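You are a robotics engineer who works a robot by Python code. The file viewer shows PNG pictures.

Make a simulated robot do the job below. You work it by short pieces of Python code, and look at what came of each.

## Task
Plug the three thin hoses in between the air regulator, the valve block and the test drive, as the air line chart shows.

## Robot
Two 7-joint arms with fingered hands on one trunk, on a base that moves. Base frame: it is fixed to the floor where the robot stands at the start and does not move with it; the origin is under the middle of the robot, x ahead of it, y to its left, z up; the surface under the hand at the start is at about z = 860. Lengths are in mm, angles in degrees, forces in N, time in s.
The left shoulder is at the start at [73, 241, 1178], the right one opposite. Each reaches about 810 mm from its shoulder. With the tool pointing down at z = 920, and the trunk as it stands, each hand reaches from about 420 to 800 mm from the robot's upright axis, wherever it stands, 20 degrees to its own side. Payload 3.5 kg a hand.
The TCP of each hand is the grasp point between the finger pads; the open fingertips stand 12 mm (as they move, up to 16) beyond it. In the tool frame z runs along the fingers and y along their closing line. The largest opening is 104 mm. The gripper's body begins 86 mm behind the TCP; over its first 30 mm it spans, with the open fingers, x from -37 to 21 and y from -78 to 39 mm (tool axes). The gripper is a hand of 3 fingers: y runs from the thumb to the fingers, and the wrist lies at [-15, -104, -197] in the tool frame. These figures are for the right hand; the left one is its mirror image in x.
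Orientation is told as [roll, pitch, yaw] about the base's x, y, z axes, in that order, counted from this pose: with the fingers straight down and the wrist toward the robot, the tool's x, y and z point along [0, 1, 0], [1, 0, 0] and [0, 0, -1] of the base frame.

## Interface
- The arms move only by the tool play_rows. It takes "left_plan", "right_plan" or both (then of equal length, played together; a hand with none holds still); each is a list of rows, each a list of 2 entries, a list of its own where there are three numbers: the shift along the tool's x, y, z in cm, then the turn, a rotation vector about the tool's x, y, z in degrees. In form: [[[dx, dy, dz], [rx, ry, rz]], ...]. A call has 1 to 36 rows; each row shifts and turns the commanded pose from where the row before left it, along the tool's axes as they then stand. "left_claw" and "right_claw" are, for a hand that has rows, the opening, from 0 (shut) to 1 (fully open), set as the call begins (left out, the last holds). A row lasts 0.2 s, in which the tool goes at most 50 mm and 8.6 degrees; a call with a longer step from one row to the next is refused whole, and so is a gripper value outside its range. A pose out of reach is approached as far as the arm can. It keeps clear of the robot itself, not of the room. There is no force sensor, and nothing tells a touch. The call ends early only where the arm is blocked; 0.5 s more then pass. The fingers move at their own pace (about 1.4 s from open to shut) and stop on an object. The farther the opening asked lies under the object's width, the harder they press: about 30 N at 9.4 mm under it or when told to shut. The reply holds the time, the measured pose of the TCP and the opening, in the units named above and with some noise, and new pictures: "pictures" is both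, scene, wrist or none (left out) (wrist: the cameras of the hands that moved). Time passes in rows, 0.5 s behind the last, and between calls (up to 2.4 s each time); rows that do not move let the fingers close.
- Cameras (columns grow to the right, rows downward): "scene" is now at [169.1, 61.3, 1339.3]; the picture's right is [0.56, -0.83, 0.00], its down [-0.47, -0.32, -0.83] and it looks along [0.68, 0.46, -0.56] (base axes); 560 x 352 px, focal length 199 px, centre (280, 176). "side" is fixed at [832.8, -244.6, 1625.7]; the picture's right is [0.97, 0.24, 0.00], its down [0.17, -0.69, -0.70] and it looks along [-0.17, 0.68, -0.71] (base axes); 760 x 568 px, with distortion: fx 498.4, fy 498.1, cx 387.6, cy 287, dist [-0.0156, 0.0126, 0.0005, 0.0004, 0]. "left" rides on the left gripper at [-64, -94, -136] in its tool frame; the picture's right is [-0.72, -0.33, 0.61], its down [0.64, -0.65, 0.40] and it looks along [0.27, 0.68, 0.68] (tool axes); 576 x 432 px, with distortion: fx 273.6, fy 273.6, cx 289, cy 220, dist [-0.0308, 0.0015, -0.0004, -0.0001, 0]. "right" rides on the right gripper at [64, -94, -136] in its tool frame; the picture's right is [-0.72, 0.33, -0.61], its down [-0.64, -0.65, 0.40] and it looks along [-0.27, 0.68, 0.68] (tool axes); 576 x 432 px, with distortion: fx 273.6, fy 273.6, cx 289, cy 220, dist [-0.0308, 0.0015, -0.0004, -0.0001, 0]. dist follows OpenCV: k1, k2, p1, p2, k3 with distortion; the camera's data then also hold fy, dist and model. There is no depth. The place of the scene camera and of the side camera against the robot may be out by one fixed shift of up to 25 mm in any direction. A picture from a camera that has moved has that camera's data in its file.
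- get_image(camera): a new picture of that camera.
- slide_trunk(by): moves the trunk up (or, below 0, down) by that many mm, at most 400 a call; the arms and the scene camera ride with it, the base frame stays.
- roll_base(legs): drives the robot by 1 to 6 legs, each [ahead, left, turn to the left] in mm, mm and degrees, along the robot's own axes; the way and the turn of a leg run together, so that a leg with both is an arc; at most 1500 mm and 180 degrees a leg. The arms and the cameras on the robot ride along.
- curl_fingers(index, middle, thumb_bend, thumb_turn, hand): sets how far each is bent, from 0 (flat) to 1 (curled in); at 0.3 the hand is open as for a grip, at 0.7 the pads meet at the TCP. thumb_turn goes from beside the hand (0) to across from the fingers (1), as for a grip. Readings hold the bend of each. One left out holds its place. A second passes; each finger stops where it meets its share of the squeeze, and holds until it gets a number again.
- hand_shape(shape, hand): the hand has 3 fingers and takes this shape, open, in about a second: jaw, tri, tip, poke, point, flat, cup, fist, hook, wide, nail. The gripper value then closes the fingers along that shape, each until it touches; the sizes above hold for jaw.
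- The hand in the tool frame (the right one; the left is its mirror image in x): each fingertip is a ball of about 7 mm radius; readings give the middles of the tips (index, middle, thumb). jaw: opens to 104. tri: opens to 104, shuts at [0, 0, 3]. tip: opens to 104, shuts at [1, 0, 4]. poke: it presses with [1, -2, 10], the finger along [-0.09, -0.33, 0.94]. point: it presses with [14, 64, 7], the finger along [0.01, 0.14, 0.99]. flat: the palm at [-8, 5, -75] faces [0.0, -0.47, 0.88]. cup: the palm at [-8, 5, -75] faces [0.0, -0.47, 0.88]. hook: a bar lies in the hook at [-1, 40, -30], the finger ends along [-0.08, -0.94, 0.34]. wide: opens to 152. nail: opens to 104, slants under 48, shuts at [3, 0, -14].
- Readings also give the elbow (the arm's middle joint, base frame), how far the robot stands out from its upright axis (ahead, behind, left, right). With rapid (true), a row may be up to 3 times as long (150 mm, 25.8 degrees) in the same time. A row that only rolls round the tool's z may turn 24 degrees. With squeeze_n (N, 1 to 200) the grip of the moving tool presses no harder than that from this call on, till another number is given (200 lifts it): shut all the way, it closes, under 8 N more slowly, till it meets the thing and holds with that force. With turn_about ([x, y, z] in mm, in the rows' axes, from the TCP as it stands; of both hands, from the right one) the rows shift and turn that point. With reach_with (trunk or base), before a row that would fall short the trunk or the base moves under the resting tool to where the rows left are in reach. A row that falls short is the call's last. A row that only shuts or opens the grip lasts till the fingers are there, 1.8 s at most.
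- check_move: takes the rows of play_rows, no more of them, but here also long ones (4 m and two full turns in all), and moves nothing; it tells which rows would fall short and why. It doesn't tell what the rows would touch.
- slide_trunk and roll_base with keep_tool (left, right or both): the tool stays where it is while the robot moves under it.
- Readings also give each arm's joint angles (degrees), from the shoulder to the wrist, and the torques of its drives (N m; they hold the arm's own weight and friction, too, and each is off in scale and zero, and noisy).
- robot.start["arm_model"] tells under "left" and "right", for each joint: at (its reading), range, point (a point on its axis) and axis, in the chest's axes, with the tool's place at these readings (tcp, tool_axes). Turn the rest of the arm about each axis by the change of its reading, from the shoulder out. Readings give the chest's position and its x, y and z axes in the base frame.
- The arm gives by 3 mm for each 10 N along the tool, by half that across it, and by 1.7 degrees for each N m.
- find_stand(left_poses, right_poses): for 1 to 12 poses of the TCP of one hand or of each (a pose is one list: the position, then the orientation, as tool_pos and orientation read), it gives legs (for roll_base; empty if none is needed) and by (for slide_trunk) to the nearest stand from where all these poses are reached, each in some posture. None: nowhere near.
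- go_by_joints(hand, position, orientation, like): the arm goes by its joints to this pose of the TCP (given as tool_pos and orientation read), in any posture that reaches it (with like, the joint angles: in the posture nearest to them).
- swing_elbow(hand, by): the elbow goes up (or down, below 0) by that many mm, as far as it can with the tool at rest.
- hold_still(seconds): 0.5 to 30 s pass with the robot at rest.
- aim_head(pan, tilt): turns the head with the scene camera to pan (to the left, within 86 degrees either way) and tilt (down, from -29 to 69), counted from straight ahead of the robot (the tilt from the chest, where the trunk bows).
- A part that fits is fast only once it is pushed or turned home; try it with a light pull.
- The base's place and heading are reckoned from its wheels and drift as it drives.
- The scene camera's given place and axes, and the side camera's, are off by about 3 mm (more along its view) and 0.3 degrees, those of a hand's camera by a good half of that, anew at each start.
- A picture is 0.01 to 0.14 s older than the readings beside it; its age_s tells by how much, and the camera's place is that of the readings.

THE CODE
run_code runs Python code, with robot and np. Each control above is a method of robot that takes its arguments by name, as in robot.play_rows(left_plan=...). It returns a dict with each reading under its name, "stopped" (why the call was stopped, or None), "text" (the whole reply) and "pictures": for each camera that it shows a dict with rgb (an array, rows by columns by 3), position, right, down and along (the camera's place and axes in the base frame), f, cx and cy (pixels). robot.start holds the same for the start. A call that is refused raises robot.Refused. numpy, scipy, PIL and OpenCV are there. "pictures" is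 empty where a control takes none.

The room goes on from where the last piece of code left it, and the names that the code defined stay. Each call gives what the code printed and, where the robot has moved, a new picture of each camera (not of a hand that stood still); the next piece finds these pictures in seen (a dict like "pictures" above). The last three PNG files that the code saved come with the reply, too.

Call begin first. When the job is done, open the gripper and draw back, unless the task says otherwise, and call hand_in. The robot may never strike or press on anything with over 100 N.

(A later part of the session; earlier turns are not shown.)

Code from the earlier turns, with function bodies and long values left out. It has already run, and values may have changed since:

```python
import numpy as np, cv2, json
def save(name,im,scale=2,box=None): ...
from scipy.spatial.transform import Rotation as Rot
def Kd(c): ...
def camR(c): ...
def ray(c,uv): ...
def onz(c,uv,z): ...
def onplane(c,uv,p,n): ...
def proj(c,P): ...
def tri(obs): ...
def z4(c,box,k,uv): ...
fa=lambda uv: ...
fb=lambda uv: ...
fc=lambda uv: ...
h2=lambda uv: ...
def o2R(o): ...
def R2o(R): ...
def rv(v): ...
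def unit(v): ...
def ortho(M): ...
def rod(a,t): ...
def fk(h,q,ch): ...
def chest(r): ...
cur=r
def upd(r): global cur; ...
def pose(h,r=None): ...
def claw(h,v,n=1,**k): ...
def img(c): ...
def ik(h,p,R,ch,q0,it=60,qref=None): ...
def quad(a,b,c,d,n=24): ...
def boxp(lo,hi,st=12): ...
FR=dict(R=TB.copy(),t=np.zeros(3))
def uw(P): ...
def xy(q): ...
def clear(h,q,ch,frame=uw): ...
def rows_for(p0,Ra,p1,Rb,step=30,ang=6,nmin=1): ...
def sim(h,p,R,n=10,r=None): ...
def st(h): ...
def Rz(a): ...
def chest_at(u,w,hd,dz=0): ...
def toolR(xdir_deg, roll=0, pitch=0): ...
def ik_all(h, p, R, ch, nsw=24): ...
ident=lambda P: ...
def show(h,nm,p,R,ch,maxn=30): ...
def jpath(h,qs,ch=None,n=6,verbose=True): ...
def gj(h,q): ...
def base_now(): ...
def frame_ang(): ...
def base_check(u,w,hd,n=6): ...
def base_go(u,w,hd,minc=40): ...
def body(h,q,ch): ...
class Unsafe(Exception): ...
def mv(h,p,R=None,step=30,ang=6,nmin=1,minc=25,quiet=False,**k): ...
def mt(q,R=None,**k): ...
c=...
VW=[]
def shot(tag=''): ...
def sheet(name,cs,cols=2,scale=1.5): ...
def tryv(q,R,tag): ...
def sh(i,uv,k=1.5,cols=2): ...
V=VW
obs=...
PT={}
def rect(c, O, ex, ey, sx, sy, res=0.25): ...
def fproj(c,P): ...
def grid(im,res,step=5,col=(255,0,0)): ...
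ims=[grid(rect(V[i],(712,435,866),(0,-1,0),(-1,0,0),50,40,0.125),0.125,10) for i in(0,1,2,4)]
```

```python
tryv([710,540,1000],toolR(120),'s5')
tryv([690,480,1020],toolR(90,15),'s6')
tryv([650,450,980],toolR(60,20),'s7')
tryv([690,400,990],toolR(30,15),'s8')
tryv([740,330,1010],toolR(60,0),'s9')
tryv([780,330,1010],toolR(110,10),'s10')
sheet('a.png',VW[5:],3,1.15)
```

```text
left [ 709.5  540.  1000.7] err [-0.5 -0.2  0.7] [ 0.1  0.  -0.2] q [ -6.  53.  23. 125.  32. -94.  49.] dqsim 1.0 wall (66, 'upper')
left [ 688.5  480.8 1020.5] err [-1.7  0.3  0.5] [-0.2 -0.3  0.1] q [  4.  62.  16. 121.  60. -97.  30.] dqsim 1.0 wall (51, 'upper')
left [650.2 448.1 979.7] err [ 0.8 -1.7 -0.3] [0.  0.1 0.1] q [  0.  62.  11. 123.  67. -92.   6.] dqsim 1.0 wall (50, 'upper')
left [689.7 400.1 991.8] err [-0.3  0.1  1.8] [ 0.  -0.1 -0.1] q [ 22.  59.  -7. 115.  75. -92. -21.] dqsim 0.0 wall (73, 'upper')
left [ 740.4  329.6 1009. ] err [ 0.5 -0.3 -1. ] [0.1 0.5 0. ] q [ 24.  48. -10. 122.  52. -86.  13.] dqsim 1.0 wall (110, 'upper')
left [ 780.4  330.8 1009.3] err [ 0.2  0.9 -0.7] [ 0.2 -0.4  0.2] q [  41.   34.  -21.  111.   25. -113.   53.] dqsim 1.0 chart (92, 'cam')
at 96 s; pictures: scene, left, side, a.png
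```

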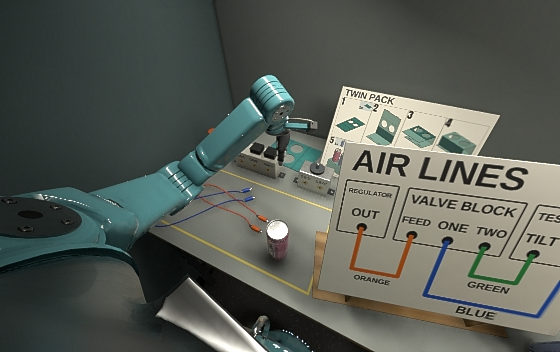

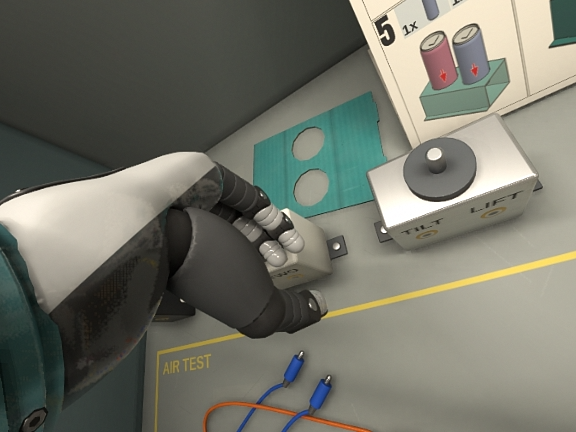

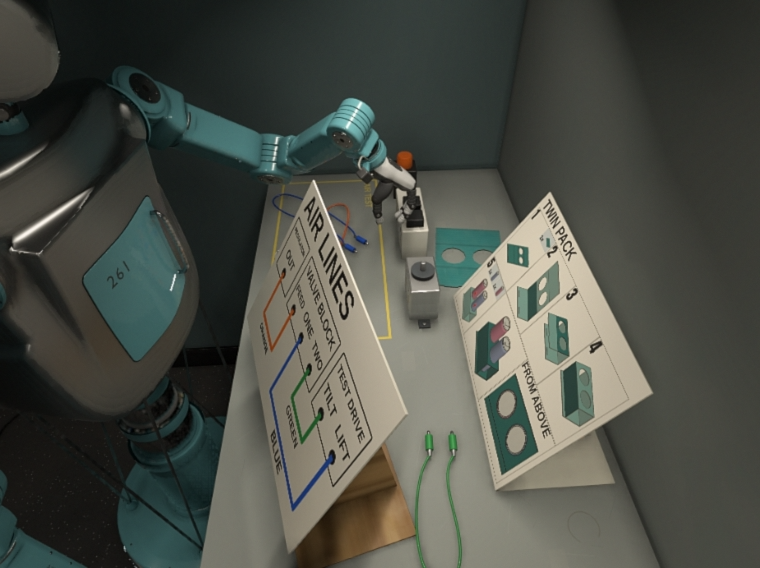

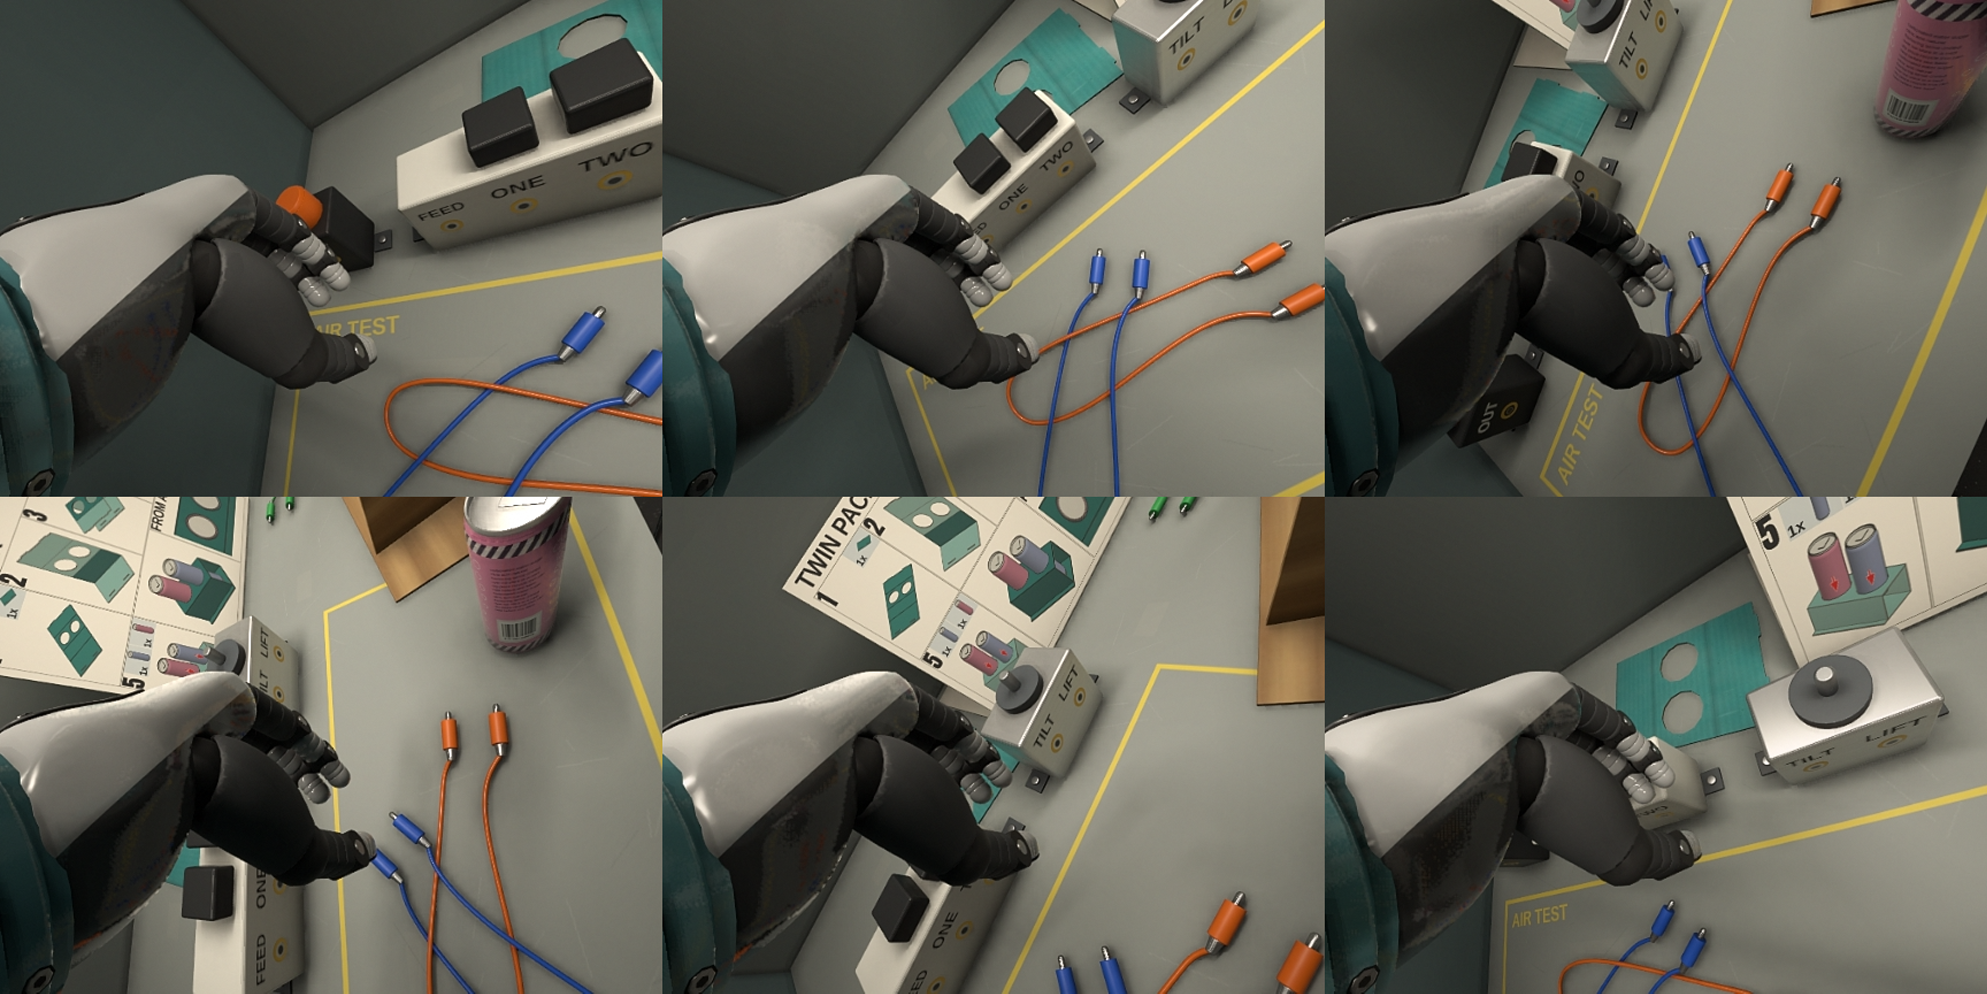

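```python
from scipy.optimize import least_squares
PT['FEED']=np.array([810,504,903.])
PORTS=['OUT','FEED','ONE','TWO','TILT','LIFT']
def ringT(res):
    xs=np.arange(-11.5,11.5+1e-6,res);X,Y=np.meshgrid(xs,xs);r_=np.hypot(X,Y)
    ring=cv2.GaussianBlur(((r_>6.2)&(r_<9.3)).astype(np.float32),(0,0),0.6/res)
    disc=cv2.GaussianBlur((r_<3.5).astype(np.float32),(0,0),0.6/res)
    return ring,disc
def subpk(M):
    j,i=np.unravel_index(M.argmax(),M.shape)
    if i in(0,M.shape[1]-1) or j in(0,M.shape[0]-1): return None
    dx=(M[j,i-1]-M[j,i+1])/(2*(M[j,i-1]-2*M[j,i]+M[j,i+1]));dy=(M[j-1,i]-M[j+1,i])/(2*(M[j-1,i]-2*M[j,i]+M[j+1,i]))
    return i+dx,j+dy,M[j,i]
def find_port(c,P,name='',srch=9,res=0.2):
    uv=fproj(c,xy(P))[0];cp=uw(c['position'])
    if not(8<uv[0]<568 and 8<uv[1]<424) or unit(P-cp)[0]<0.2: return None
    im=rect(c,P,(0,-1,0),(0,0,-1),11.5+srch,11.5+srch,res).astype(np.float32)
    ring,disc=ringT(res)
    yel=(im[...,0]-im[...,2])/(im.sum(2)/3+25)
    pk=subpk(cv2.matchTemplate(yel,ring,cv2.TM_CCOEFF_NORMED))
    if pk is None or pk[2]<0.7: return None
    d=np.array(pk[:2])*res-srch
    Q=P+np.array([0,-d[0],-d[1]]);d2=np.zeros(2)
    if name!='OUT':
        im2=rect(c,Q,(0,-1,0),(0,0,-1),7,7,res).astype(np.float32);n=int(round(6.5/res))
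        pk2=subpk(cv2.matchTemplate(-im2[...,:2].sum(2),disc[n:-n,n:-n].copy(),cv2.TM_CCOEFF_NORMED))
        if pk2 is None or pk2[2]<0.7: return None
        d2=np.array(pk2[:2])*res-(7-(11.5-n*res))
    Q2=Q+np.array([0,-d2[0],-d2[1]])*0.5
    return fproj(c,xy(Q2))[0],pk[2],d2,Q2
OB=[]
for i,c in enumerate(VW):
    for k in PORTS:
        f=find_port(c,PT[k],k)
        if f: OB.append((i,k,f[0]));print(i,k,f[0],round(float(f[1]),2),f[2],f[3]-PT[k])
```

```text
0 ONE [316.5 273.2] 0.87 [-0.2  0.6] [ 0.  -0.8  1.3]
0 TWO [356.3 241.7] 0.88 [-0.2  0.5] [0.  0.1 0.8]
0 TILT [475.6 146.3] 0.91 [0.2 0.5] [ 0.  -0.4  0.1]
0 LIFT [527.4 104.3] 0.91 [0.3 0.4] [ 0.  -0.8 -0.5]
1 TWO [309.9 237.6] 0.76 [-0.3  0.3] [ 0.  -0.9  0.5]
1 TILT [451.4 117.5] 0.96 [0.1 0.4] [0.  0.3 0.2]
1 LIFT [515.6  62.7] 0.96 [0.3 0.4] [ 0.   0.4 -0.7]
2 ONE [353.4 214.4] 0.94 [-0.2  0.4] [ 0.  -0.2 -0.5]
2 TWO [425.8 183.2] 0.95 [-0.1  0.5] [ 0.   0.3 -1. ]
3 FEED [425.3 223.7] 0.88 [-0.2  0.7] [0.  0.5 0.6]
3 ONE [536.1 217.6] 0.91 [-0.   0.7] [0.  0.  1.7]
4 FEED [446.9 216.5] 0.75 [-0.5  1.3] [ 0.   5.3 -6. ]
4 ONE [542.6 255.3] 0.82 [-0.1  1.1] [ 0.   2.4 -3.5]
5 FEED [392.4 196.2] 0.89 [-0.1  0.5] [ 0.   1.8 -3.1]
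5 ONE [454.9 178.7] 0.92 [-0.1  0.5] [ 0.   0.5 -2.7]
5 TWO [534.  156.5] 0.93 [0.  0.6] [ 0.   0.3 -3.1]
6 ONE [314.  179.1] 0.86 [-0.1  0.5] [0.  1.  1.1]
6 TWO [350.1 146.4] 0.86 [-0.2  0.5] [0.  1.2 0.6]
6 TILT [455.2  51.3] 0.88 [0.3 0.5] [ 0.   0.9 -0.2]
6 LIFT [499.8  11.1] 0.84 [0.3 0.5] [ 0.   0.7 -0.9]
7 TILT [275.4  59.5] 0.91 [0.2 0.3] [ 0.  -1.2 -0. ]
7 LIFT [291.9  18.2] 0.89 [0.2 0.3] [ 0.  -1.2 -1. ]
8 FEED [243.5 393.4] 0.93 [-0.1  0.4] [ 0.  -0.6 -1.1]
8 TILT [242.2 171.4] 0.87 [0.3 0.4] [ 0. -3.  0.]
8 LIFT [242.2 136.1] 0.84 [0.3 0.5] [ 0.  -3.2 -0.6]
9 ONE [262.3 376.5] 0.91 [-0.2  0.4] [ 0.  -1.6  2. ]
9 TILT [343.  213.9] 0.91 [0.1 0.4] [0.  0.6 1.8]
9 LIFT [362.6 173.7] 0.91 [0.2 0.4] [0.  0.4 1. ]
10 TILT [426.5 234.4] 0.72 [-0.1  1.2] [ 0.   2.  -0.1]
10 LIFT [492.9 212.7] 0.73 [0.  1.1] [0.  1.5 0.1]
at 96 s; pictures: none, as the robot has not moved
```

```python
def corr(c,he):
    # camera with hand-eye correction he: translation (tool axes, mm), rotation (camera axes, deg)
    d=dict(c);Rc=ortho(camR(c))@rv(he[3:6]);d['position']=np.array(c['position'])+c['tR']@he[:3]
    d['right'],d['down'],d['along']=Rc[:,0],Rc[:,1],Rc[:,2];return d
def ba(OB,names,P0,fit_he=True,he0=np.zeros(6),verbose=True,VV=None):
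    VV=VV or VW
    def res(x):
        he=x[:6] if fit_he else he0;Ps=x[6:].reshape(-1,3);cs={};out=[]
        for i,k,uv in OB:
            if i not in cs: cs[i]=corr(VV[i],he)
            out.append((fproj(cs[i],xy(Ps[names.index(k)]))[0]-uv)/0.3)
        return np.r_[np.concatenate(out),x[:3]/2.5,x[3:6]/0.25,(Ps-P0).ravel()/30]
    so=least_squares(res,np.r_[he0,np.array(P0).ravel()]);r_=so.fun[:2*len(OB)].reshape(-1,2)*0.3
    cov=np.linalg.inv(so.jac.T@so.jac);sg=np.sqrt(np.diag(cov))
    if verbose:
        print('rms',np.sqrt((r_**2).mean()).round(2),'he',np.array2string(so.x[:6],precision=2),np.array2string(sg[:6],precision=2))
        for k,P,s_ in zip(names,so.x[6:].reshape(-1,3),sg[6:].reshape(-1,3)): print(k,P,np.array2string(s_,precision=2))
    return so.x[:6],dict(zip(names,so.x[6:].reshape(-1,3))),r_
nm=PORTS[1:]
he,PP,r_=ba(OB,nm,np.array([PT[k] for k in nm]))
for (i,k,uv),e in zip(OB,r_): print(i,k,e)
for c in VW: print(c['tag'],np.array2string((c['position']-c['tp'])@c['tR'],precision=2),np.array2string(c['along']@c['tR'],precision=4))
```

```text
rms 0.68 he [ 2.48 -2.5   2.76  0.31  0.32 -0.26] [0.28 0.24 0.74 0.05 0.06 0.05]
FEED [806.7 504.1 901.4] [0.39 0.27 1.01]
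ONE [806.2 449.8 902.7] [0.25 0.18 0.76]
TWO [807.7 395.5 899.8] [0.49 0.21 0.95]
TILT [808.6 257.7 900.5] [0.31 0.26 0.73]
LIFT [808.5 206.  900.8] [0.31 0.3  0.71]
0 ONE [-0.1  0.6]
0 TWO [0.6 0.6]
0 TILT [-1.   0.7]
0 LIFT [-1.4  0.9]
1 TWO [-0.1  0.6]
1 TILT [ 0.1 -0.7]
1 LIFT [ 0.4 -1.2]
2 ONE [-0.6 -0.6]
2 TWO [ 0.1 -0.5]
3 FEED [-0.9  1.4]
3 ONE [-0.9  1.4]
4 FEED [ 0.8 -0. ]
4 ONE [1.3 0. ]
5 FEED [-0.5 -0.9]
5 ONE [-0.6 -1.3]
5 TWO [-0.9 -0.9]
6 ONE [ 1.2 -0.7]
6 TWO [ 1.3 -0.2]
6 TILT [0.1 0.2]
6 LIFT [-0.2  0.4]
7 TILT [ 0.1 -0.1]
7 LIFT [ 0.2 -0.1]
8 FEED [-0.5 -0.7]
8 TILT [0.1 0.1]
8 LIFT [0.2 0.1]
9 ONE [0.3 0.9]
9 TILT [ 0.8 -0.3]
9 LIFT [ 0.8 -0.4]
10 TILT [0.1 0.1]
10 LIFT [0.1 0.1]
s0 [ -64.5   -93.   -135.88] [0.2689 0.6832 0.679 ]
s1 [ -64.36  -91.72 -133.11] [0.2684 0.6836 0.6786]
s2 [ -65.97  -92.75 -135.22] [0.2712 0.6835 0.6778]
s3 [ -65.8   -94.08 -135.23] [0.2678 0.6827 0.6798]
s4 [ -62.06  -93.71 -134.44] [0.2675 0.6845 0.6784]
s5 [ -63.7   -94.55 -134.08] [0.2691 0.6819 0.6801]
s6 [ -63.37  -94.09 -135.96] [0.2683 0.6818 0.6806]
s7 [ -63.16  -92.71 -135.92] [0.2672 0.6826 0.6801]
s8 [ -64.3   -93.05 -134.6 ] [0.2692 0.6839 0.6781]
s9 [ -62.17  -94.4  -134.68] [0.2709 0.6848 0.6765]
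s10 [ -63.21  -93.44 -135.35] [0.2666 0.6858 0.6773]
at 96 s; pictures: none, as the robot has not moved
```

```python
mt([750,400,980],toolR(90))
def rel(d=(0,0,0),rot=(0,0,0),n=1,**k):
    return upd(robot.play_rows(left_plan=[[(np.array(d,float)/10/n).tolist(),(np.array(rot,float)/n).tolist()]]*n,**k))
T=[]
def rec(tag):
    upd(robot.hold_still(seconds=0.5));c=shot(tag);T.append(c)
    f=[find_port(c,PT[k],k) for k in('TILT','LIFT')]
    P,R,_,_=fk('left',cur['left_joint angles'],chest(cur))
    print(tag.ljust(6),'tcp',uw(c['tp']),'cam',uw(c['position']),'fk',uw(P),'o',cur['left_orientation'],[np.array2string(x[0],precision=2) for x in f if x],cur['chest position'])
rec('t0')
for i,d in enumerate([(10,0,0),(-10,0,0),(0,10,0),(0,-10,0),(0,0,-10),(0,0,10),(0,0,0),(1,0,0),(1,0,0),(1,0,0),(-3,0,0),(-30,0,0),(30,0,0)]):
    rel(d);rec(str(d).replace(' ',''))
```

```text
left [749.9 399.9 979.4] err [-0.1 -0.1 -0.6] [-0.1 -0.3 -0.1] q [ 14.  51.  -5. 123.  35. -86.  37.] dqsim 0.0 wall (94, 'upper')
t0     tcp [749.8 400.3 979.3] cam [ 655.   338.5 1114.1] fk [751.  401.5 979. ] o [-0.1, -0.2, 17.6] ['[451.65 141.99]', '[506.11  96.86]'] [225.7, 196.0, 1260.6]
(10,0,0) tcp [749.3 408.7 981.1] cam [ 655.8  347.2 1115.5] fk [751.6 410.4 979.6] o [-0.1, -0.2, 17.6] ['[461.12 134.83]', '[516.52  88.92]'] [225.7, 196.0, 1260.6]
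(-10,0,0) tcp [749.4 400.8 979.9] cam [ 654.7  336.7 1114.9] fk [751.3 400.8 980.5] o [-0.2, -0.2, 17.6] ['[451.81 142.85]', '[506.22  97.85]'] [225.7, 196.0, 1260.6]
(0,10,0) tcp [759.8 398.7 980.6] cam [ 666.   337.4 1115.9] fk [761.4 400.2 980.6] o [-0.2, -0.2, 17.6] ['[460.23 150.  ]', '[516.59 104.09]'] [225.7, 196.0, 1260.6]
(0,-10,0) tcp [750.2 399.6 980.8] cam [ 654.1  336.3 1114.7] fk [751.5 400.6 980.6] o [-0.1, -0.2, 17.6] ['[450.91 143.74]', '[505.18  98.87]'] [225.8, 196.0, 1260.6]
(0,0,-10) tcp [750.  399.4 989.4] cam [ 656.1  336.1 1125.1] fk [751.3 400.7 990.3] o [-0.2, -0.2, 17.6] ['[453.08 150.43]', '[505.89 107.17]'] [225.7, 196.0, 1260.6]
(0,0,10) tcp [749.8 399.7 980. ] cam [ 655.6  336.9 1115. ] fk [750.8 400.3 979.3] o [-0.2, -0.2, 17.6] ['[450.56 143.17]', '[504.9   98.19]'] [225.7, 196.0, 1260.6]
(0,0,0) tcp [749.9 399.6 980.1] cam [ 655.6  336.9 1115.1] fk [751.3 400.3 980. ] o [-0.2, -0.2, 17.6] ['[450.61 143.27]', '[504.94  98.33]'] [225.7, 196.0, 1260.6]
(1,0,0) tcp [748.6 401.8 979.9] cam [ 655.1  337.4 1115.3] fk [750.5 401.4 979.8] o [-0.2, -0.2, 17.6] ['[451.12 142.25]', '[505.45  97.23]'] [225.7, 196.0, 1260.6]
(1,0,0) tcp [750.8 401.7 979.8] cam [ 655.3  338.3 1114.4] fk [751.1 402.6 979.7] o [-0.2, -0.2, 17.6] ['[452.93 141.38]', '[507.51  96.22]'] [225.7, 196.0, 1260.6]
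(1,0,0) tcp [750.8 401.7 979.8] cam [ 655.3  338.3 1114.5] fk [751.1 402.6 979.7] o [-0.2, -0.2, 17.6] ['[452.91 141.44]', '[507.47  96.28]'] [225.7, 196.0, 1260.6]
(-3,0,0) tcp [749.4 399.1 979.8] cam [ 655.3  335.8 1114.9] fk [751.3 400.3 980. ] o [-0.2, -0.2, 17.6] ['[450.61 143.3 ]', '[504.95  98.35]'] [225.7, 196.0, 1260.6]
(-30,0,0) tcp [750.  370.9 979.5] cam [ 655.1  306.  1114.1] fk [752.5 370.7 979.4] o [-0.2, -0.2, 17.6] ['[422.28 167.57]', '[474.31 124.69]'] [225.6, 196.1, 1260.6]
(30,0,0) tcp [751.7 398.5 978.1] cam [ 655.8  335.7 1112.3] fk [752.3 400.1 978.1] o [-0.1, -0.2, 17.6] ['[450.96 142.76]', '[505.75  97.39]'] [225.8, 195.9, 1260.6]
at 111 s; pictures: scene, left, side
```

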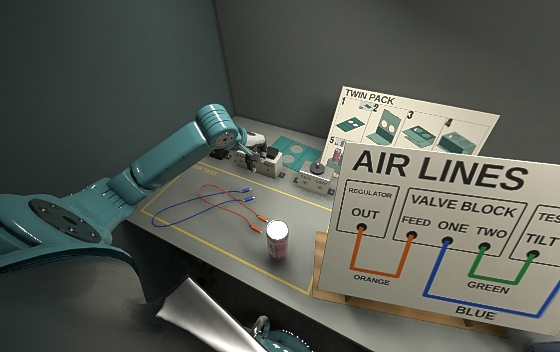

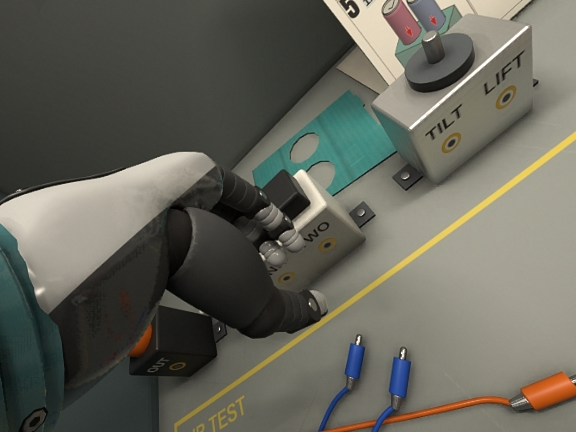

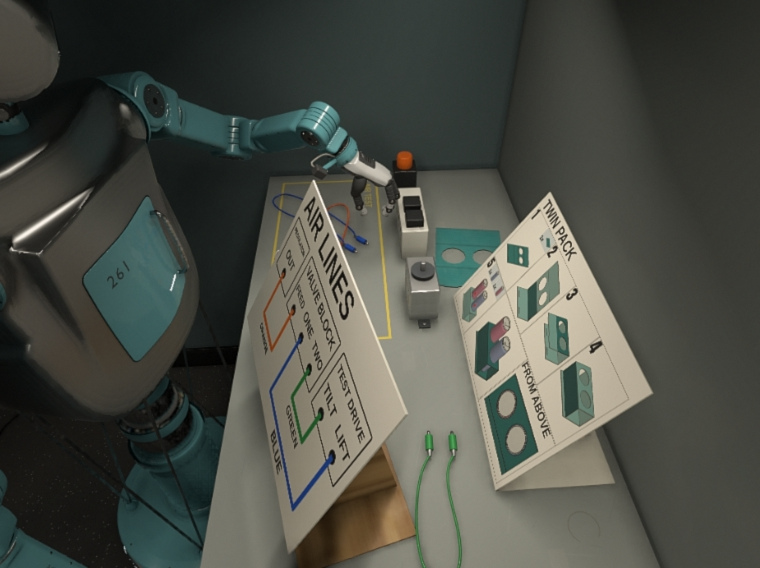

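```python
CAMT=np.array([-64,-94,-136.])
CAMR=ortho(np.mean([c['tR'].T@ortho(camR(c)) for c in VW],0))
CAMT=np.mean([(c['position']-c['tp'])@c['tR'] for c in VW[:12]],0);print(CAMT,CAMR.round(4))
CH0=chest(cur)
def sources(c):
    P,R,_,_=fk('left',c['q'],c.get('ch',CH0))
    Rc=ortho(camR(c))@CAMR.T
    return [(c['tp'],c['tR']),(c['position']-Rc@CAMT,Rc),(P,R)]
def mkcam(c,p,R,he=np.zeros(6)):
    d=dict(c);Rc=R@CAMR@rv(he[3:6]);d['position']=p+R@(CAMT+he[:3]);d['right'],d['down'],d['along']=Rc[:,0],Rc[:,1],Rc[:,2];d['tp']=p;d['tR']=R;return d
def fuse(c,wp,wr):
    S=sources(c);p=sum(w*s_[0] for w,s_ in zip(wp,S));R=ortho(sum(w*s_[1] for w,s_ in zip(wr,S)));return p,R
uvs=np.array([[find_port(c,PT[k],k)[0] for k in('TILT','LIFT')] for c in T])
for nm_,wp,wr in[('tcp',(1,0,0),(1,0,0)),('cam',(0,1,0),(0,1,0)),('fk',(0,0,1),(0,0,1)),('tcp+cam',(.5,.5,0),(.5,.5,0)),('all',(1/3,)*3,(1/3,)*3),('all,rot tcp',(1/3,)*3,(1,0,0)),('fk heavy',(.25,.25,.5),(.5,0,.5))]:
    e=np.array([fproj(mkcam(c,*fuse(c,wp,wr)),xy(np.array([PT['TILT'],PT['LIFT']]))) for c in T])-uvs
    print(nm_,np.array2string(e.std(0).ravel(),precision=2))
for c in VW[:13]:
    S=sources(c);print(c['tag'],[(S[i][0]-S[0][0]) for i in(1,2)],[np.array2string(np.degrees(Rot.from_matrix(S[i][1]@S[0][1].T).as_rotvec()),precision=2) for i in(1,2)])
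for nm_,wp,wr in[('tcp',(1,0,0),(1,0,0)),('fk',(0,0,1),(0,0,1)),('tcp+cam',(.5,.5,0),(.5,.5,0)),('all',(1/3,)*3,(1/3,)*3)]:
    print(nm_);VV=[mkcam(c,*fuse(c,wp,wr)) for c in VW];ba(OB,nm,np.array([PT[k] for k in nm]),VV=VV)
```

```text
[ -63.7  -93.5 -135. ] [[-0.7  0.6  0.3]
 [-0.3 -0.7  0.7]
 [ 0.6  0.4  0.7]]
tcp [0.7  0.75 0.8  0.75]
cam [1.05 0.52 1.21 0.57]
fk [0.35 0.42 0.4  0.5 ]
tcp+cam [0.5  0.43 0.59 0.44]
all [0.35 0.32 0.43 0.34]
all,rot tcp [0.32 0.3  0.38 0.33]
fk heavy [0.29 0.3  0.35 0.34]
s0 [array([ 0.7, -0.7,  0.8]), array([2.3, 0.9, 0.3])] ['[-0.07 -0.02  0.  ]', '[ 0.02 -0.03  0.09]']
s1 [array([ 2. , -0.3, -1.9]), array([ 1.8,  1.1, -1. ])] ['[-0.08 -0.06 -0.01]', '[ 0.08 -0.04  0.1 ]']
s2 [array([ 1.8, -1.1,  0.4]), array([ 3.1,  0.7, -0.4])] ['[0.08 0.01 0.06]', '[0.03 0.08 0.12]']
s3 [array([ 1.7, -1.9,  0.1]), array([1.7, 0.6, 0.2])] ['[-0.12 -0.07 -0.03]', '[ 0.08 -0.07  0.01]']
s4 [array([-1.2,  0. , -0.6]), array([-0.2,  0.9, -1.2])] ['[ 0.1  -0.23  0.04]', '[ 0.1  -0.02  0.12]']
s5 [array([-0.8, -1.1, -1.1]), array([-0.2,  1.1, -0.1])] ['[-0.13 -0.01  0.05]', '[0.03 0.11 0.03]']
s6 [array([-0.7, -0.1,  0.9]), array([ 1. ,  0.7, -0.2])] ['[-0.14  0.09  0.01]', '[-0.04  0.08  0.03]']
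s7 [array([ 0.8, -0.1,  0.4]), array([0.9, 0.9, 0.7])] ['[-0.18  0.09  0.08]', '[-0.05  0.1   0.17]']
s8 [array([-0.1, -0.8, -0.5]), array([ 1.4,  0.2, -1.2])] ['[-0.08 -0.01  0.04]', '[ 0.04  0.04 -0.09]']
s9 [array([-0.2,  1.9,  0.1]), array([ 0.3,  1.5, -0.6])] ['[ 0.07 -0.15  0.  ]', '[ 0.08  0.07 -0.03]']
s10 [array([0.5, 0.4, 0.4]), array([ 1.1,  0.3, -0.1])] ['[-0.01 -0.2  -0.13]', '[ 0.07 -0.05 -0.04]']
t0 [array([-0.9,  1.2,  0.1]), array([ 0.8,  1.4, -0.3])] ['[ 0.02 -0.05 -0.09]', '[-0.03  0.11  0.1 ]']
(10,0,0) [array([ 0. ,  1.8, -0.4]), array([ 1.7,  2.2, -1.5])] ['[-0.07 -0.05  0.02]', '[0.01 0.04 0.11]']
tcp
rms 0.62 he [-0.49 -1.17  2.8  -0.02  0.23  0.03] [0.29 0.25 0.75 0.06 0.06 0.05]
FEED [810.2 505.7 897. ] [0.39 0.27 1.02]
ONE [810.2 450.4 896.4] [0.25 0.18 0.77]
TWO [808.1 395.3 899.1] [0.48 0.21 0.95]
TILT [809.  256.  897.8] [0.31 0.26 0.74]
LIFT [808.8 204.1 897.8] [0.31 0.3  0.72]
fk
rms 0.42 he [ 0.   -2.66  0.55  0.16  0.31  0.05] [0.29 0.25 0.75 0.05 0.06 0.05]
FEED [810.1 505.1 899.7] [0.39 0.27 1.02]
ONE [809.5 449.9 900.9] [0.25 0.18 0.77]
TWO [808.9 395.2 901.2] [0.48 0.21 0.95]
TILT [809.7 256.2 899.9] [0.31 0.26 0.74]
LIFT [809.7 204.  899.7] [0.31 0.3  0.72]
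tcp+cam
rms 0.43 he [ 1.01 -1.83  2.76  0.14  0.27 -0.11] [0.29 0.24 0.74 0.05 0.06 0.05]
FEED [808.4 504.9 899.3] [0.39 0.27 1.01]
ONE [808.2 450.1 899.6] [0.25 0.18 0.77]
TWO [807.9 395.4 899.5] [0.48 0.21 0.95]
TILT [808.8 256.9 899.2] [0.31 0.26 0.74]
LIFT [808.6 205.1 899.4] [0.31 0.3  0.71]
all
rms 0.34 he [ 0.67 -2.11  2.05  0.15  0.28 -0.06] [0.29 0.25 0.74 0.05 0.06 0.05]
FEED [809.  505.  899.4] [0.39 0.27 1.02]
ONE [808.6 450.  900. ] [0.25 0.18 0.77]
TWO [808.2 395.4 900.1] [0.48 0.21 0.95]
TILT [809.1 256.6 899.4] [0.31 0.26 0.74]
LIFT [809.  204.7 899.5] [0.31 0.3  0.72]
at 111 s; pictures: none, as the robot has not moved
```

```python
for c in VW: c.setdefault('ch',CH0)
dfk=np.array([(sources(c)[2][0]-sources(c)[0][0]) for c in VW[:12]]);Rs=[c['tR'] for c in VW[:12]]
print('fk-tcp world',dfk.mean(0),dfk.std(0),'tool',np.array([d@R for d,R in zip(dfk,Rs)]).mean(0),np.array([d@R for d,R in zip(dfk,Rs)]).std(0))
CAMT=np.array([-64,-94,-136.])
WP=(.3,.3,.4);WR=(.45,.2,.35)
def C(c): return mkcam(c,*fuse(c,WP,WR),HE)
HE=np.zeros(6)
HE,PP,r_=ba(OB,nm,np.array([PT[k] for k in nm]),VV=[C(c) for c in VW])
def shot(tag=''):
    c=dict(img('left'));p,R=pose('left');c.update(tp=p,tR=R,tag=tag,tips=np.array(cur['left_fingertips']),q=np.array(cur['left_joint angles']),ch=chest(cur));VW.append(c);return c
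def chroma(im,col):
    im=im.astype(np.float32);R_,G_,B_=im[...,0],im[...,1],im[...,2]
    if col=='blue': return B_-R_+8
    if col=='orange': return R_-G_
    if col=='green': return G_-R_
def dirv(az,el): az,el=np.radians([az,el]);return np.array([np.cos(az)*np.cos(el),np.sin(az)*np.cos(el),np.sin(el)])
def circ(Cn,d,r,n=36):
    a=unit(np.cross(d,[0.01,0.02,1]));b=np.cross(d,a);t=np.arange(n)*2*np.pi/n
    return Cn+r*(np.cos(t)[:,None]*a+np.sin(t)[:,None]*b)
def hull(uv): return uv[cv2.convexHull(uv.astype(np.float32),returnPoints=False)[:,0]]
def sil(c,F,d,L,r): return hull(fproj(c,xy(np.vstack([circ(F,d,r),circ(F-L*d,d,r)]))))
def sdist(poly,pts):
    e=np.roll(poly,-1,0)-poly;ln=np.linalg.norm(e,axis=1);ok=ln>1e-4;e=e[ok]/ln[ok,None];poly=poly[ok]
    n=np.stack([e[:,1],-e[:,0]],1)
    if ((poly.mean(0)-poly[0])@n[0])>0: n=-n
    return (((pts[:,None,:]-poly[None])*n[None]).sum(2)).max(1)
from scipy.ndimage import map_coordinates
def edgepts(c,poly,col,rng=4,minc=18):
    ch_=cv2.GaussianBlur(chroma(c['rgb'],col),(0,0),0.5)
    e=np.roll(poly,-1,0)-poly;ln=np.linalg.norm(e,axis=1);cum=np.r_[0,np.cumsum(ln)];out=[];ts=np.arange(-rng-2,rng+2.01,0.25)
    for s_ in np.arange(0,cum[-1],1.0):
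        i=min(np.searchsorted(cum,s_,'right')-1,len(poly)-1);t=e[i]/max(ln[i],1e-6);p=poly[i]+t*(s_-cum[i]);n=np.array([t[1],-t[0]])
        if (poly.mean(0)-p)@n>0: n=-n
        q=p+ts[:,None]*n
        if q.min()<1 or q[:,0].max()>574 or q[:,1].max()>430: continue
        v=map_coordinates(ch_,[q[:,1],q[:,0]],order=1);g=-(v[4:]-v[:-4]);g[:6]=0;g[-6:]=0
        j=g.argmax()
        if v[max(j-4,0)]-v[min(j+8,len(v)-1)]<minc or j<=6 or j>=len(g)-7: continue
        w=g[j-4:j+5].clip(0)**2;out.append(p+n*(ts[2:-2][j-4:j+5]@w/w.sum()))
    return np.array(out).reshape(-1,2)
PL,PR=26.,6.
def fitplug(cs,col,F,az,el=0,dims=False,prior=None,rngs=(6,3,2),verbose=True):
    x=np.r_[F,az,el,PL,PR];x0=x.copy()
    for rng in rngs:
        E=[edgepts(c,sil(c,x[:3],dirv(x[3],x[4]),x[5],x[6]),col,rng) for c in cs]
        def res(x):
            o=[sdist(sil(c,x[:3],dirv(x[3],x[4]),x[5],x[6]),e)/0.5 for c,e in zip(cs,E) if len(e)]
            o=np.concatenate(o);o=np.sign(o)*np.sqrt(2*np.log1p(o*o/2))
            pr=[(x[5:]-x0[5:])/(2 if dims else 0.01),(x[:5]-x0[:5])/30]
            if prior: pr.append(prior(x))
            return np.concatenate([o]+pr)
        so=least_squares(res,x,diff_step=1e-5 if False else None);x=so.x
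    if verbose: print(col,'front',x[:3],'az,el',x[3:5],'L,r',np.array2string(x[5:],precision=2),'n',[len(e) for e in E],'rms',np.sqrt((so.fun**2).mean()).round(2))
    return x,E
def overlay(c,F,d,E=None,half=45,k=8,extra=None,ctr=None):
    c0=np.round(fproj(c,xy(F-8*d if ctr is None else ctr))[0]).astype(int);im=cv2.copyMakeBorder(c['rgb'],200,200,200,200,cv2.BORDER_CONSTANT)
    c0=np.clip(c0,-100,[676,532]);x0,y0=c0-half;im=cv2.resize(im[y0+200:y0+200+2*half,x0+200:x0+200+2*half],None,fx=k,fy=k,interpolation=cv2.INTER_CUBIC)
    f=lambda uv:np.round(((uv-[x0,y0]+.5)*k-.5)*16).astype(np.int32)
    cv2.polylines(im,[f(sil(c,F,d,PL,PR))],True,(255,255,0),1,cv2.LINE_AA,4)
    tp=[circ(F+d*s_,d,r_) for s_,r_ in[(0,TR)]+[(TL-TR+TR*np.sin(a),TR*np.cos(a)+1e-3) for a in np.linspace(0,np.pi/2,6)]]
    cv2.polylines(im,[f(hull(fproj(c,xy(np.vstack(tp)))))],True,(0,255,255),1,cv2.LINE_AA,4)
    if E is not None:
        for e in f(E): cv2.circle(im,tuple(int(v) for v in e),16,(255,0,0),-1,cv2.LINE_AA,4)
    for ex in extra or []: cv2.polylines(im,[f(fproj(c,xy(ex)))],False,(255,0,255),1,cv2.LINE_AA,4)
    return im
TL,TR=11.,2.7
cs=[C(VW[i]) for i in(0,1,2,4,5,6,10,11)]
xb1,E=fitplug(cs,'blue',np.array([730,428,866.]),-44,0,dims=True)
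sheet('a.png',[overlay(c,xb1[:3],dirv(*xb1[3:5]),e,50,5) for c,e in zip(cs,E)],4,1)
cs=[C(VW[i]) for i in(0,1,2,6,7,8,10,11)]
xb2,E=fitplug(cs,'blue',np.array([702,400,866.]),-44,0,dims=True)
cs=[C(VW[i]) for i in(6,7,8,9)]
print(uw(onz(cs[2],sh(3,(449,722),1.15,3),866)),uw(onz(cs[2],sh(3,(449,748),1.15,3),866)),uw(onz(cs[2],sh(3,(498,714),1.15,3),866)),uw(onz(cs[2],sh(3,(500,741),1.15,3),866)))
```

```text
fk-tcp world [ 1.2  0.9 -0.3] [0.9 0.4 0.6] tool [0.3 1.3 0.2] [0.9 0.8 0.6]
rms 0.33 he [ 0.76 -1.77  2.62  0.14  0.29 -0.04] [0.29 0.25 0.75 0.05 0.06 0.05]
FEED [809.1 504.9 899.4] [0.39 0.27 1.02]
ONE [808.7 450.  900.1] [0.25 0.18 0.77]
TWO [808.3 395.3 900.1] [0.48 0.21 0.95]
TILT [809.1 256.6 899.4] [0.31 0.26 0.74]
LIFT [809.  204.6 899.4] [0.31 0.3  0.72]
blue front [728.  427.5 866.7] az,el [-44.1   0.1] L,r [25.04  6.08] n [86, 108, 120, 147, 105, 68, 64, 92] rms 0.86
blue front [700.  399.4 869.8] az,el [-44.9   4.4] L,r [24.32  6.04] n [96, 125, 146, 73, 70, 76, 72, 103] rms 0.81
[643.5 320.2 866. ] [647.1 343.6 866. ] [604.2 322.8 866. ] [607.1 345.8 866. ]
at 111 s; pictures: a.png
```

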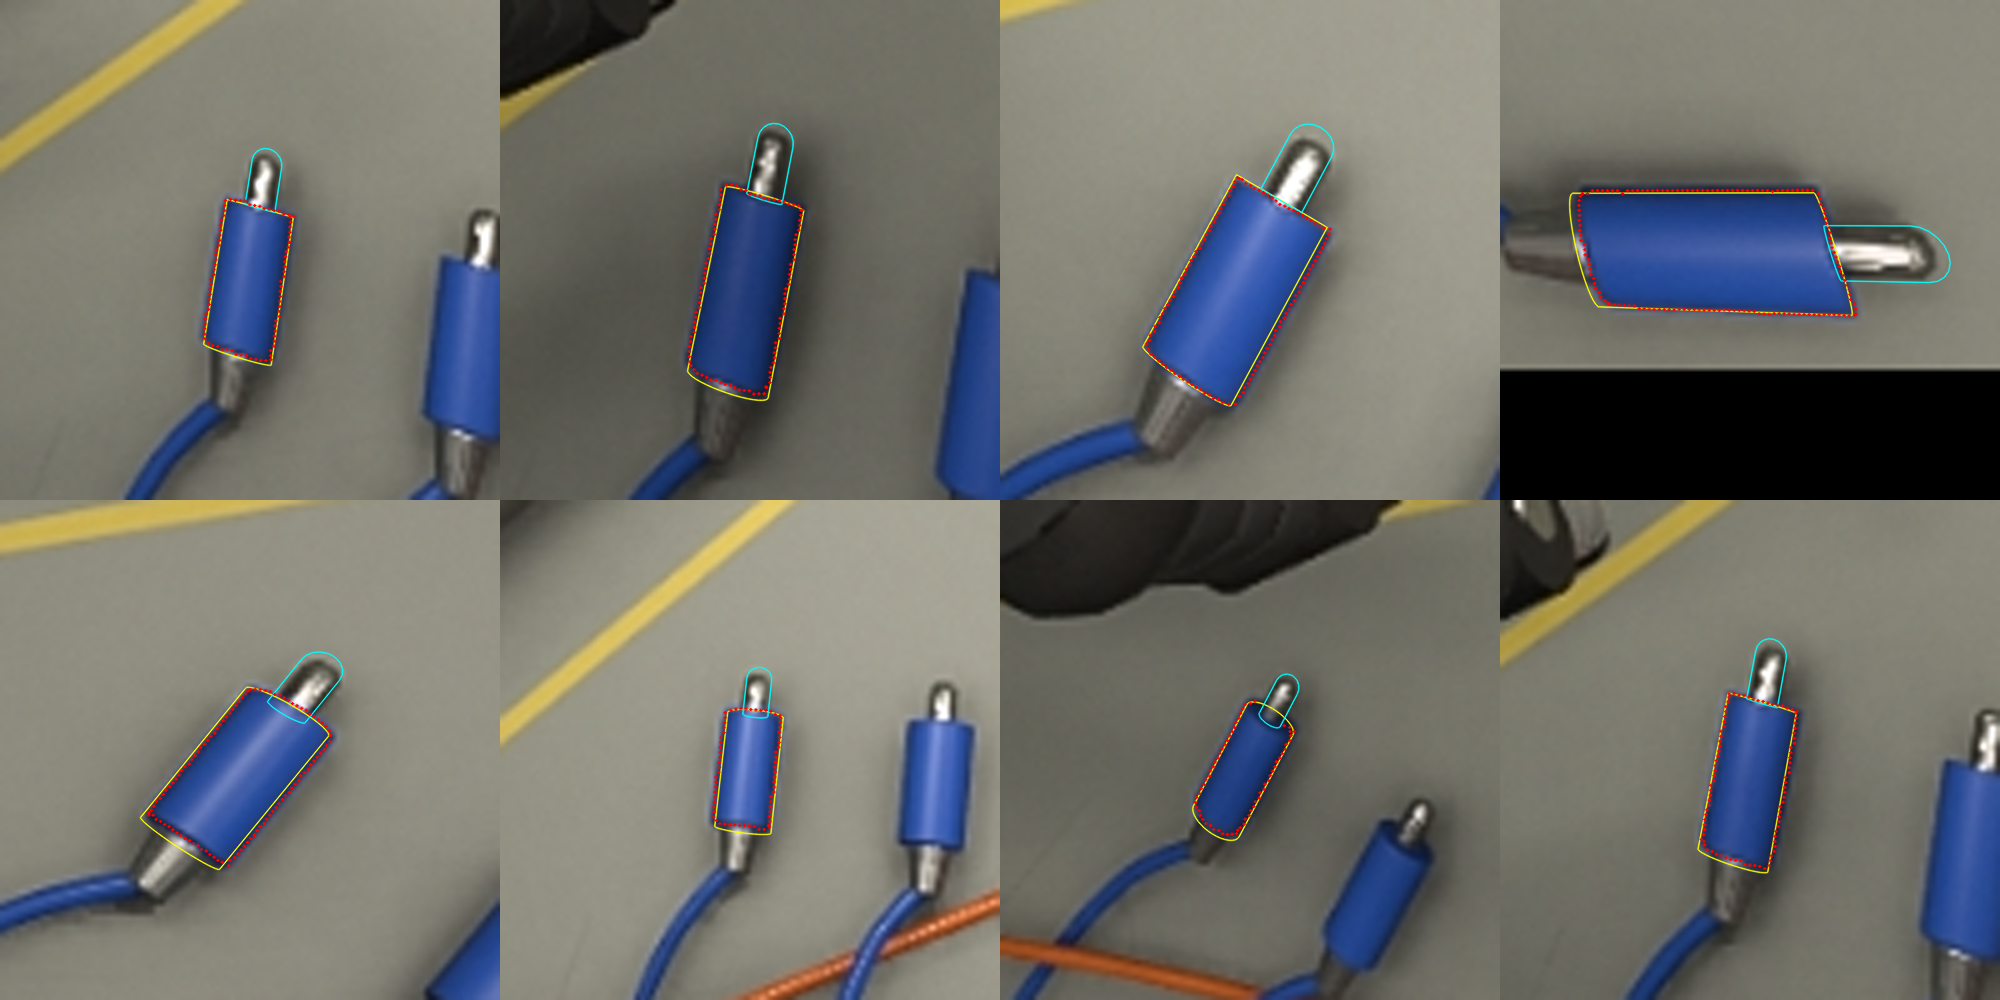

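```python
PL,PR,TL,TR=25.,6.05,10.2,2.6
CMD={}
def here():
    c=C(shot());return c
def tpose(c): return uw(c['tp']),FR['R'].T@c['tR']
def sync():
    c=here();CMD['p'],CMD['R']=c['tp'].copy(),c['tR'].copy()
def go(q,R=None,step=25,ang=5,nmin=1,minc=25,quiet=False,**k):
    h='left';p=xy(q);R=CMD['R'] if R is None else FR['R']@R
    p0,Ra=CMD['p'],CMD['R']
    big=np.linalg.norm(p-p0)>15 or Rot.from_matrix(Ra.T@R).magnitude()>0.05
    qq,e,worst=sim(h,p,R,12 if big else 1)
    now=clear(h,cur[h+'_joint angles'],chest(cur))
    bad={k_:v for k_,v in worst.items() if v[0]<min(minc,now[k_][0]-3)}
    if e>3 or bad: raise Unsafe(f'ik {e} {bad} q={qq.round(0)}')
    rows=rows_for(p0,Ra,p,R,step,ang,nmin)
    for i in range(0,len(rows),36):
        r=upd(robot.play_rows(left_plan=rows[i:i+36],**k))
        if r['stopped']: sync();raise Unsafe(r['stopped'])
    CMD['p'],CMD['R']=p,R
    p1,R1=pose(h)
    if np.linalg.norm(p1-p)>8: print('FAR OFF',p1-p,r['text'][:300])
    if not quiet:
        c=clear(h,cur[h+'_joint angles'],chest(cur));kk=min(c,key=lambda k:c[k][0])
        print('at',uw(p1),'err',(p1-p)@FR['R'],'q',np.array(r[h+'_joint angles']).round(0),'dqsim',np.abs(np.array(r[h+'_joint angles'])-qq).max().round(0),kk,c[kk])
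    return r
def cq(): return uw(CMD['p'])
def cR(): return FR['R'].T@CMD['R']
def by(d,**k): return go(cq()+np.array(d,float),**k)
def settle(n=2,tol=0.6,quiet=False):
    for i in range(n+1):
        c=here();e=CMD['p']-c['tp'];er=np.degrees(Rot.from_matrix(c['tR'].T@CMD['R']).as_rotvec())
        if (np.linalg.norm(e)<tol+0.3 and np.linalg.norm(er)<0.4) or i==n: break
        rel(e@c['tR']*0.85,er*0.85 if np.linalg.norm(er)>0.3 else (0,0,0))
    if not quiet: print('settled, left',e@FR['R'],er)
    return c
def tq(): return np.array(cur['left_joint torques'])
def grasp_pose(x,front=16,z=None):
    az=x[3];d=dirv(az,0);q=x[:3]-front*d
    if z is not None: q[2]=z
    return q,toolR(az+180)
sync()
q,R=grasp_pose(xb2,16,930)
claw('left',0.25)
go([q[0],q[1],980],R);go(q,R);c=settle()
print(cur['left_fingertips'],cur['left_gripper_width'])
```

```text
at [686.4 412.  982.7] err [-2.3  1.3  2.7] q [  26.   59.  -29.  134.   27. -115.   96.] dqsim 1.0 wall (80, 'upper')
at [685.4 410.8 931.3] err [-3.3  0.1  1.3] q [  21.   58.  -33.  130.   20. -108.   97.] dqsim 1.0 wall (82, 'upper')
settled, left [ 0.4 -0.5  0.5] [-0.1 -0.2 -0. ]
[[-6.2, 20.7, 4.3], [11.1, 19.7, 4.0], [-1.0, -20.9, 2.7]] 26.1
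at 116 s; pictures: scene, left, side
```

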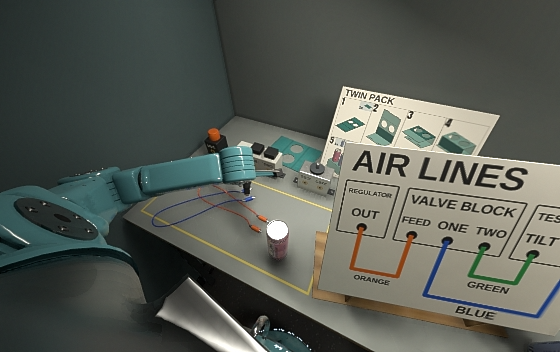

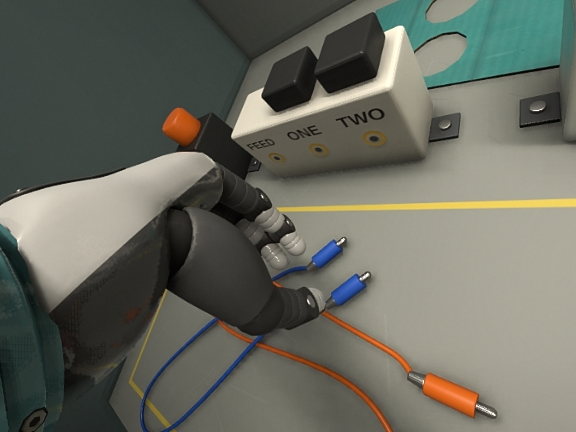

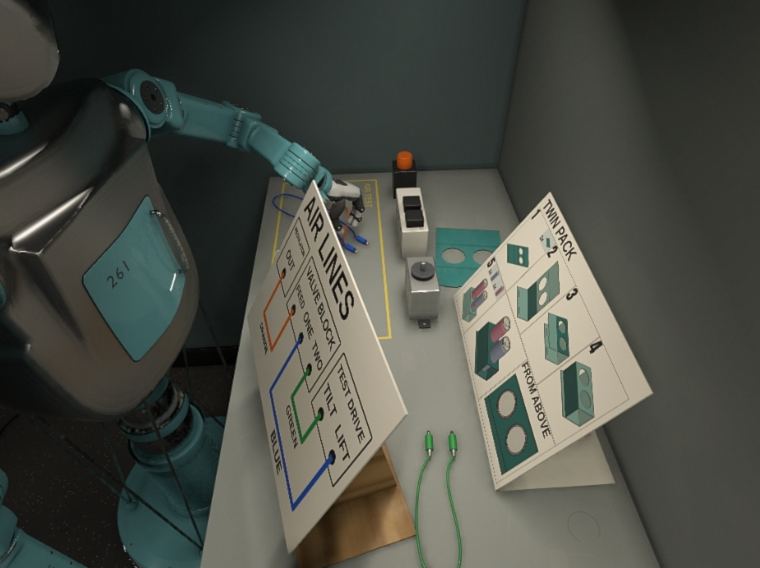

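```python
c1=here()
by((0,0,-45));c2=settle()
zpr=lambda z:(lambda x:np.array([(x[2]-z)/0.3,x[4]/0.5]))
x,E=fitplug([c1,c2],'blue',xb2[:3],xb2[3]);x,E=fitplug([c1,c2],'blue',xb2[:3],xb2[3],prior=zpr(866.5))
sheet('a.png',[overlay(c,x[:3],dirv(*x[3:5]),e) for c,e in zip([c1,c2],E)],2,1)
xb2=x;q,R=grasp_pose(xb2,16,878);go(q,R);settle()
t0=tq()
for i in range(10):
    by((0,0,-1),quiet=True);c=here();print(cq()[2],uw(c['tp']),np.array2string(tq()-t0,precision=2),cur['left_fingertips'])
    if abs(tq()[5]-t0[5])>0.3 or abs(tq()[4]-t0[4])>0.3: break
```

```text
at [687.8 409.8 885.6] err [-1.  -0.9  0.6] q [  18.   56.  -38.  124.   14. -101.   99.] dqsim 1.0 can (57, 'cam')
settled, left [-0.2  0.   0.4] [-0.1 -0.1 -0. ]
blue front [701.3 405.7 855.7] az,el [-34.7 -18. ] L,r [25.    6.06] n [92, 85] rms 0.85
blue front [699.9 399.5 864.9] az,el [-46.5   0.8] L,r [25.    6.05] n [96, 82] rms 1.19
at [690.  410.8 879.4] err [ 1.1 -0.3  1.4] q [ 17.  56. -38. 124.  14. -99.  98.] dqsim 0.0 can (53, 'cam')
settled, left [ 0.1 -0.2  0.3] [-0.1 -0.1 -0. ]
877.0 [688.5 412.1 875.6] [ 0.2   0.93  0.21  0.2   0.11 -0.02  0.04] [[-6.2, 20.7, 4.3], [11.1, 19.7, 4.0], [-1.0, -20.9, 2.7]]
876.0 [688.8 412.3 874.7] [ 0.3   0.1   0.13  0.08  0.02 -0.05  0.02] [[-6.2, 20.7, 4.3], [11.1, 19.7, 4.0], [-1.0, -20.9, 2.7]]
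875.0 [689.7 411.1 874.7] [ 0.94  0.15  0.   -0.17  0.06 -0.17 -0.06] [[-6.2, 20.7, 4.3], [11.1, 19.7, 4.0], [-1.0, -20.9, 2.7]]
874.0 [689.5 411.5 874. ] [-0.03  0.19 -0.14  0.11  0.09 -0.14  0.03] [[-6.2, 20.7, 4.3], [11.1, 19.7, 4.0], [-1.0, -20.9, 2.7]]
873.0 [689.8 411.9 873.7] [-0.74 -0.4  -1.03 -0.62  0.38  0.    0.02] [[-6.2, 20.7, 4.3], [10.3, 18.5, 3.3], [-1.0, -20.9, 2.7]]
at 121 s; pictures: scene, left, side, a.png
```

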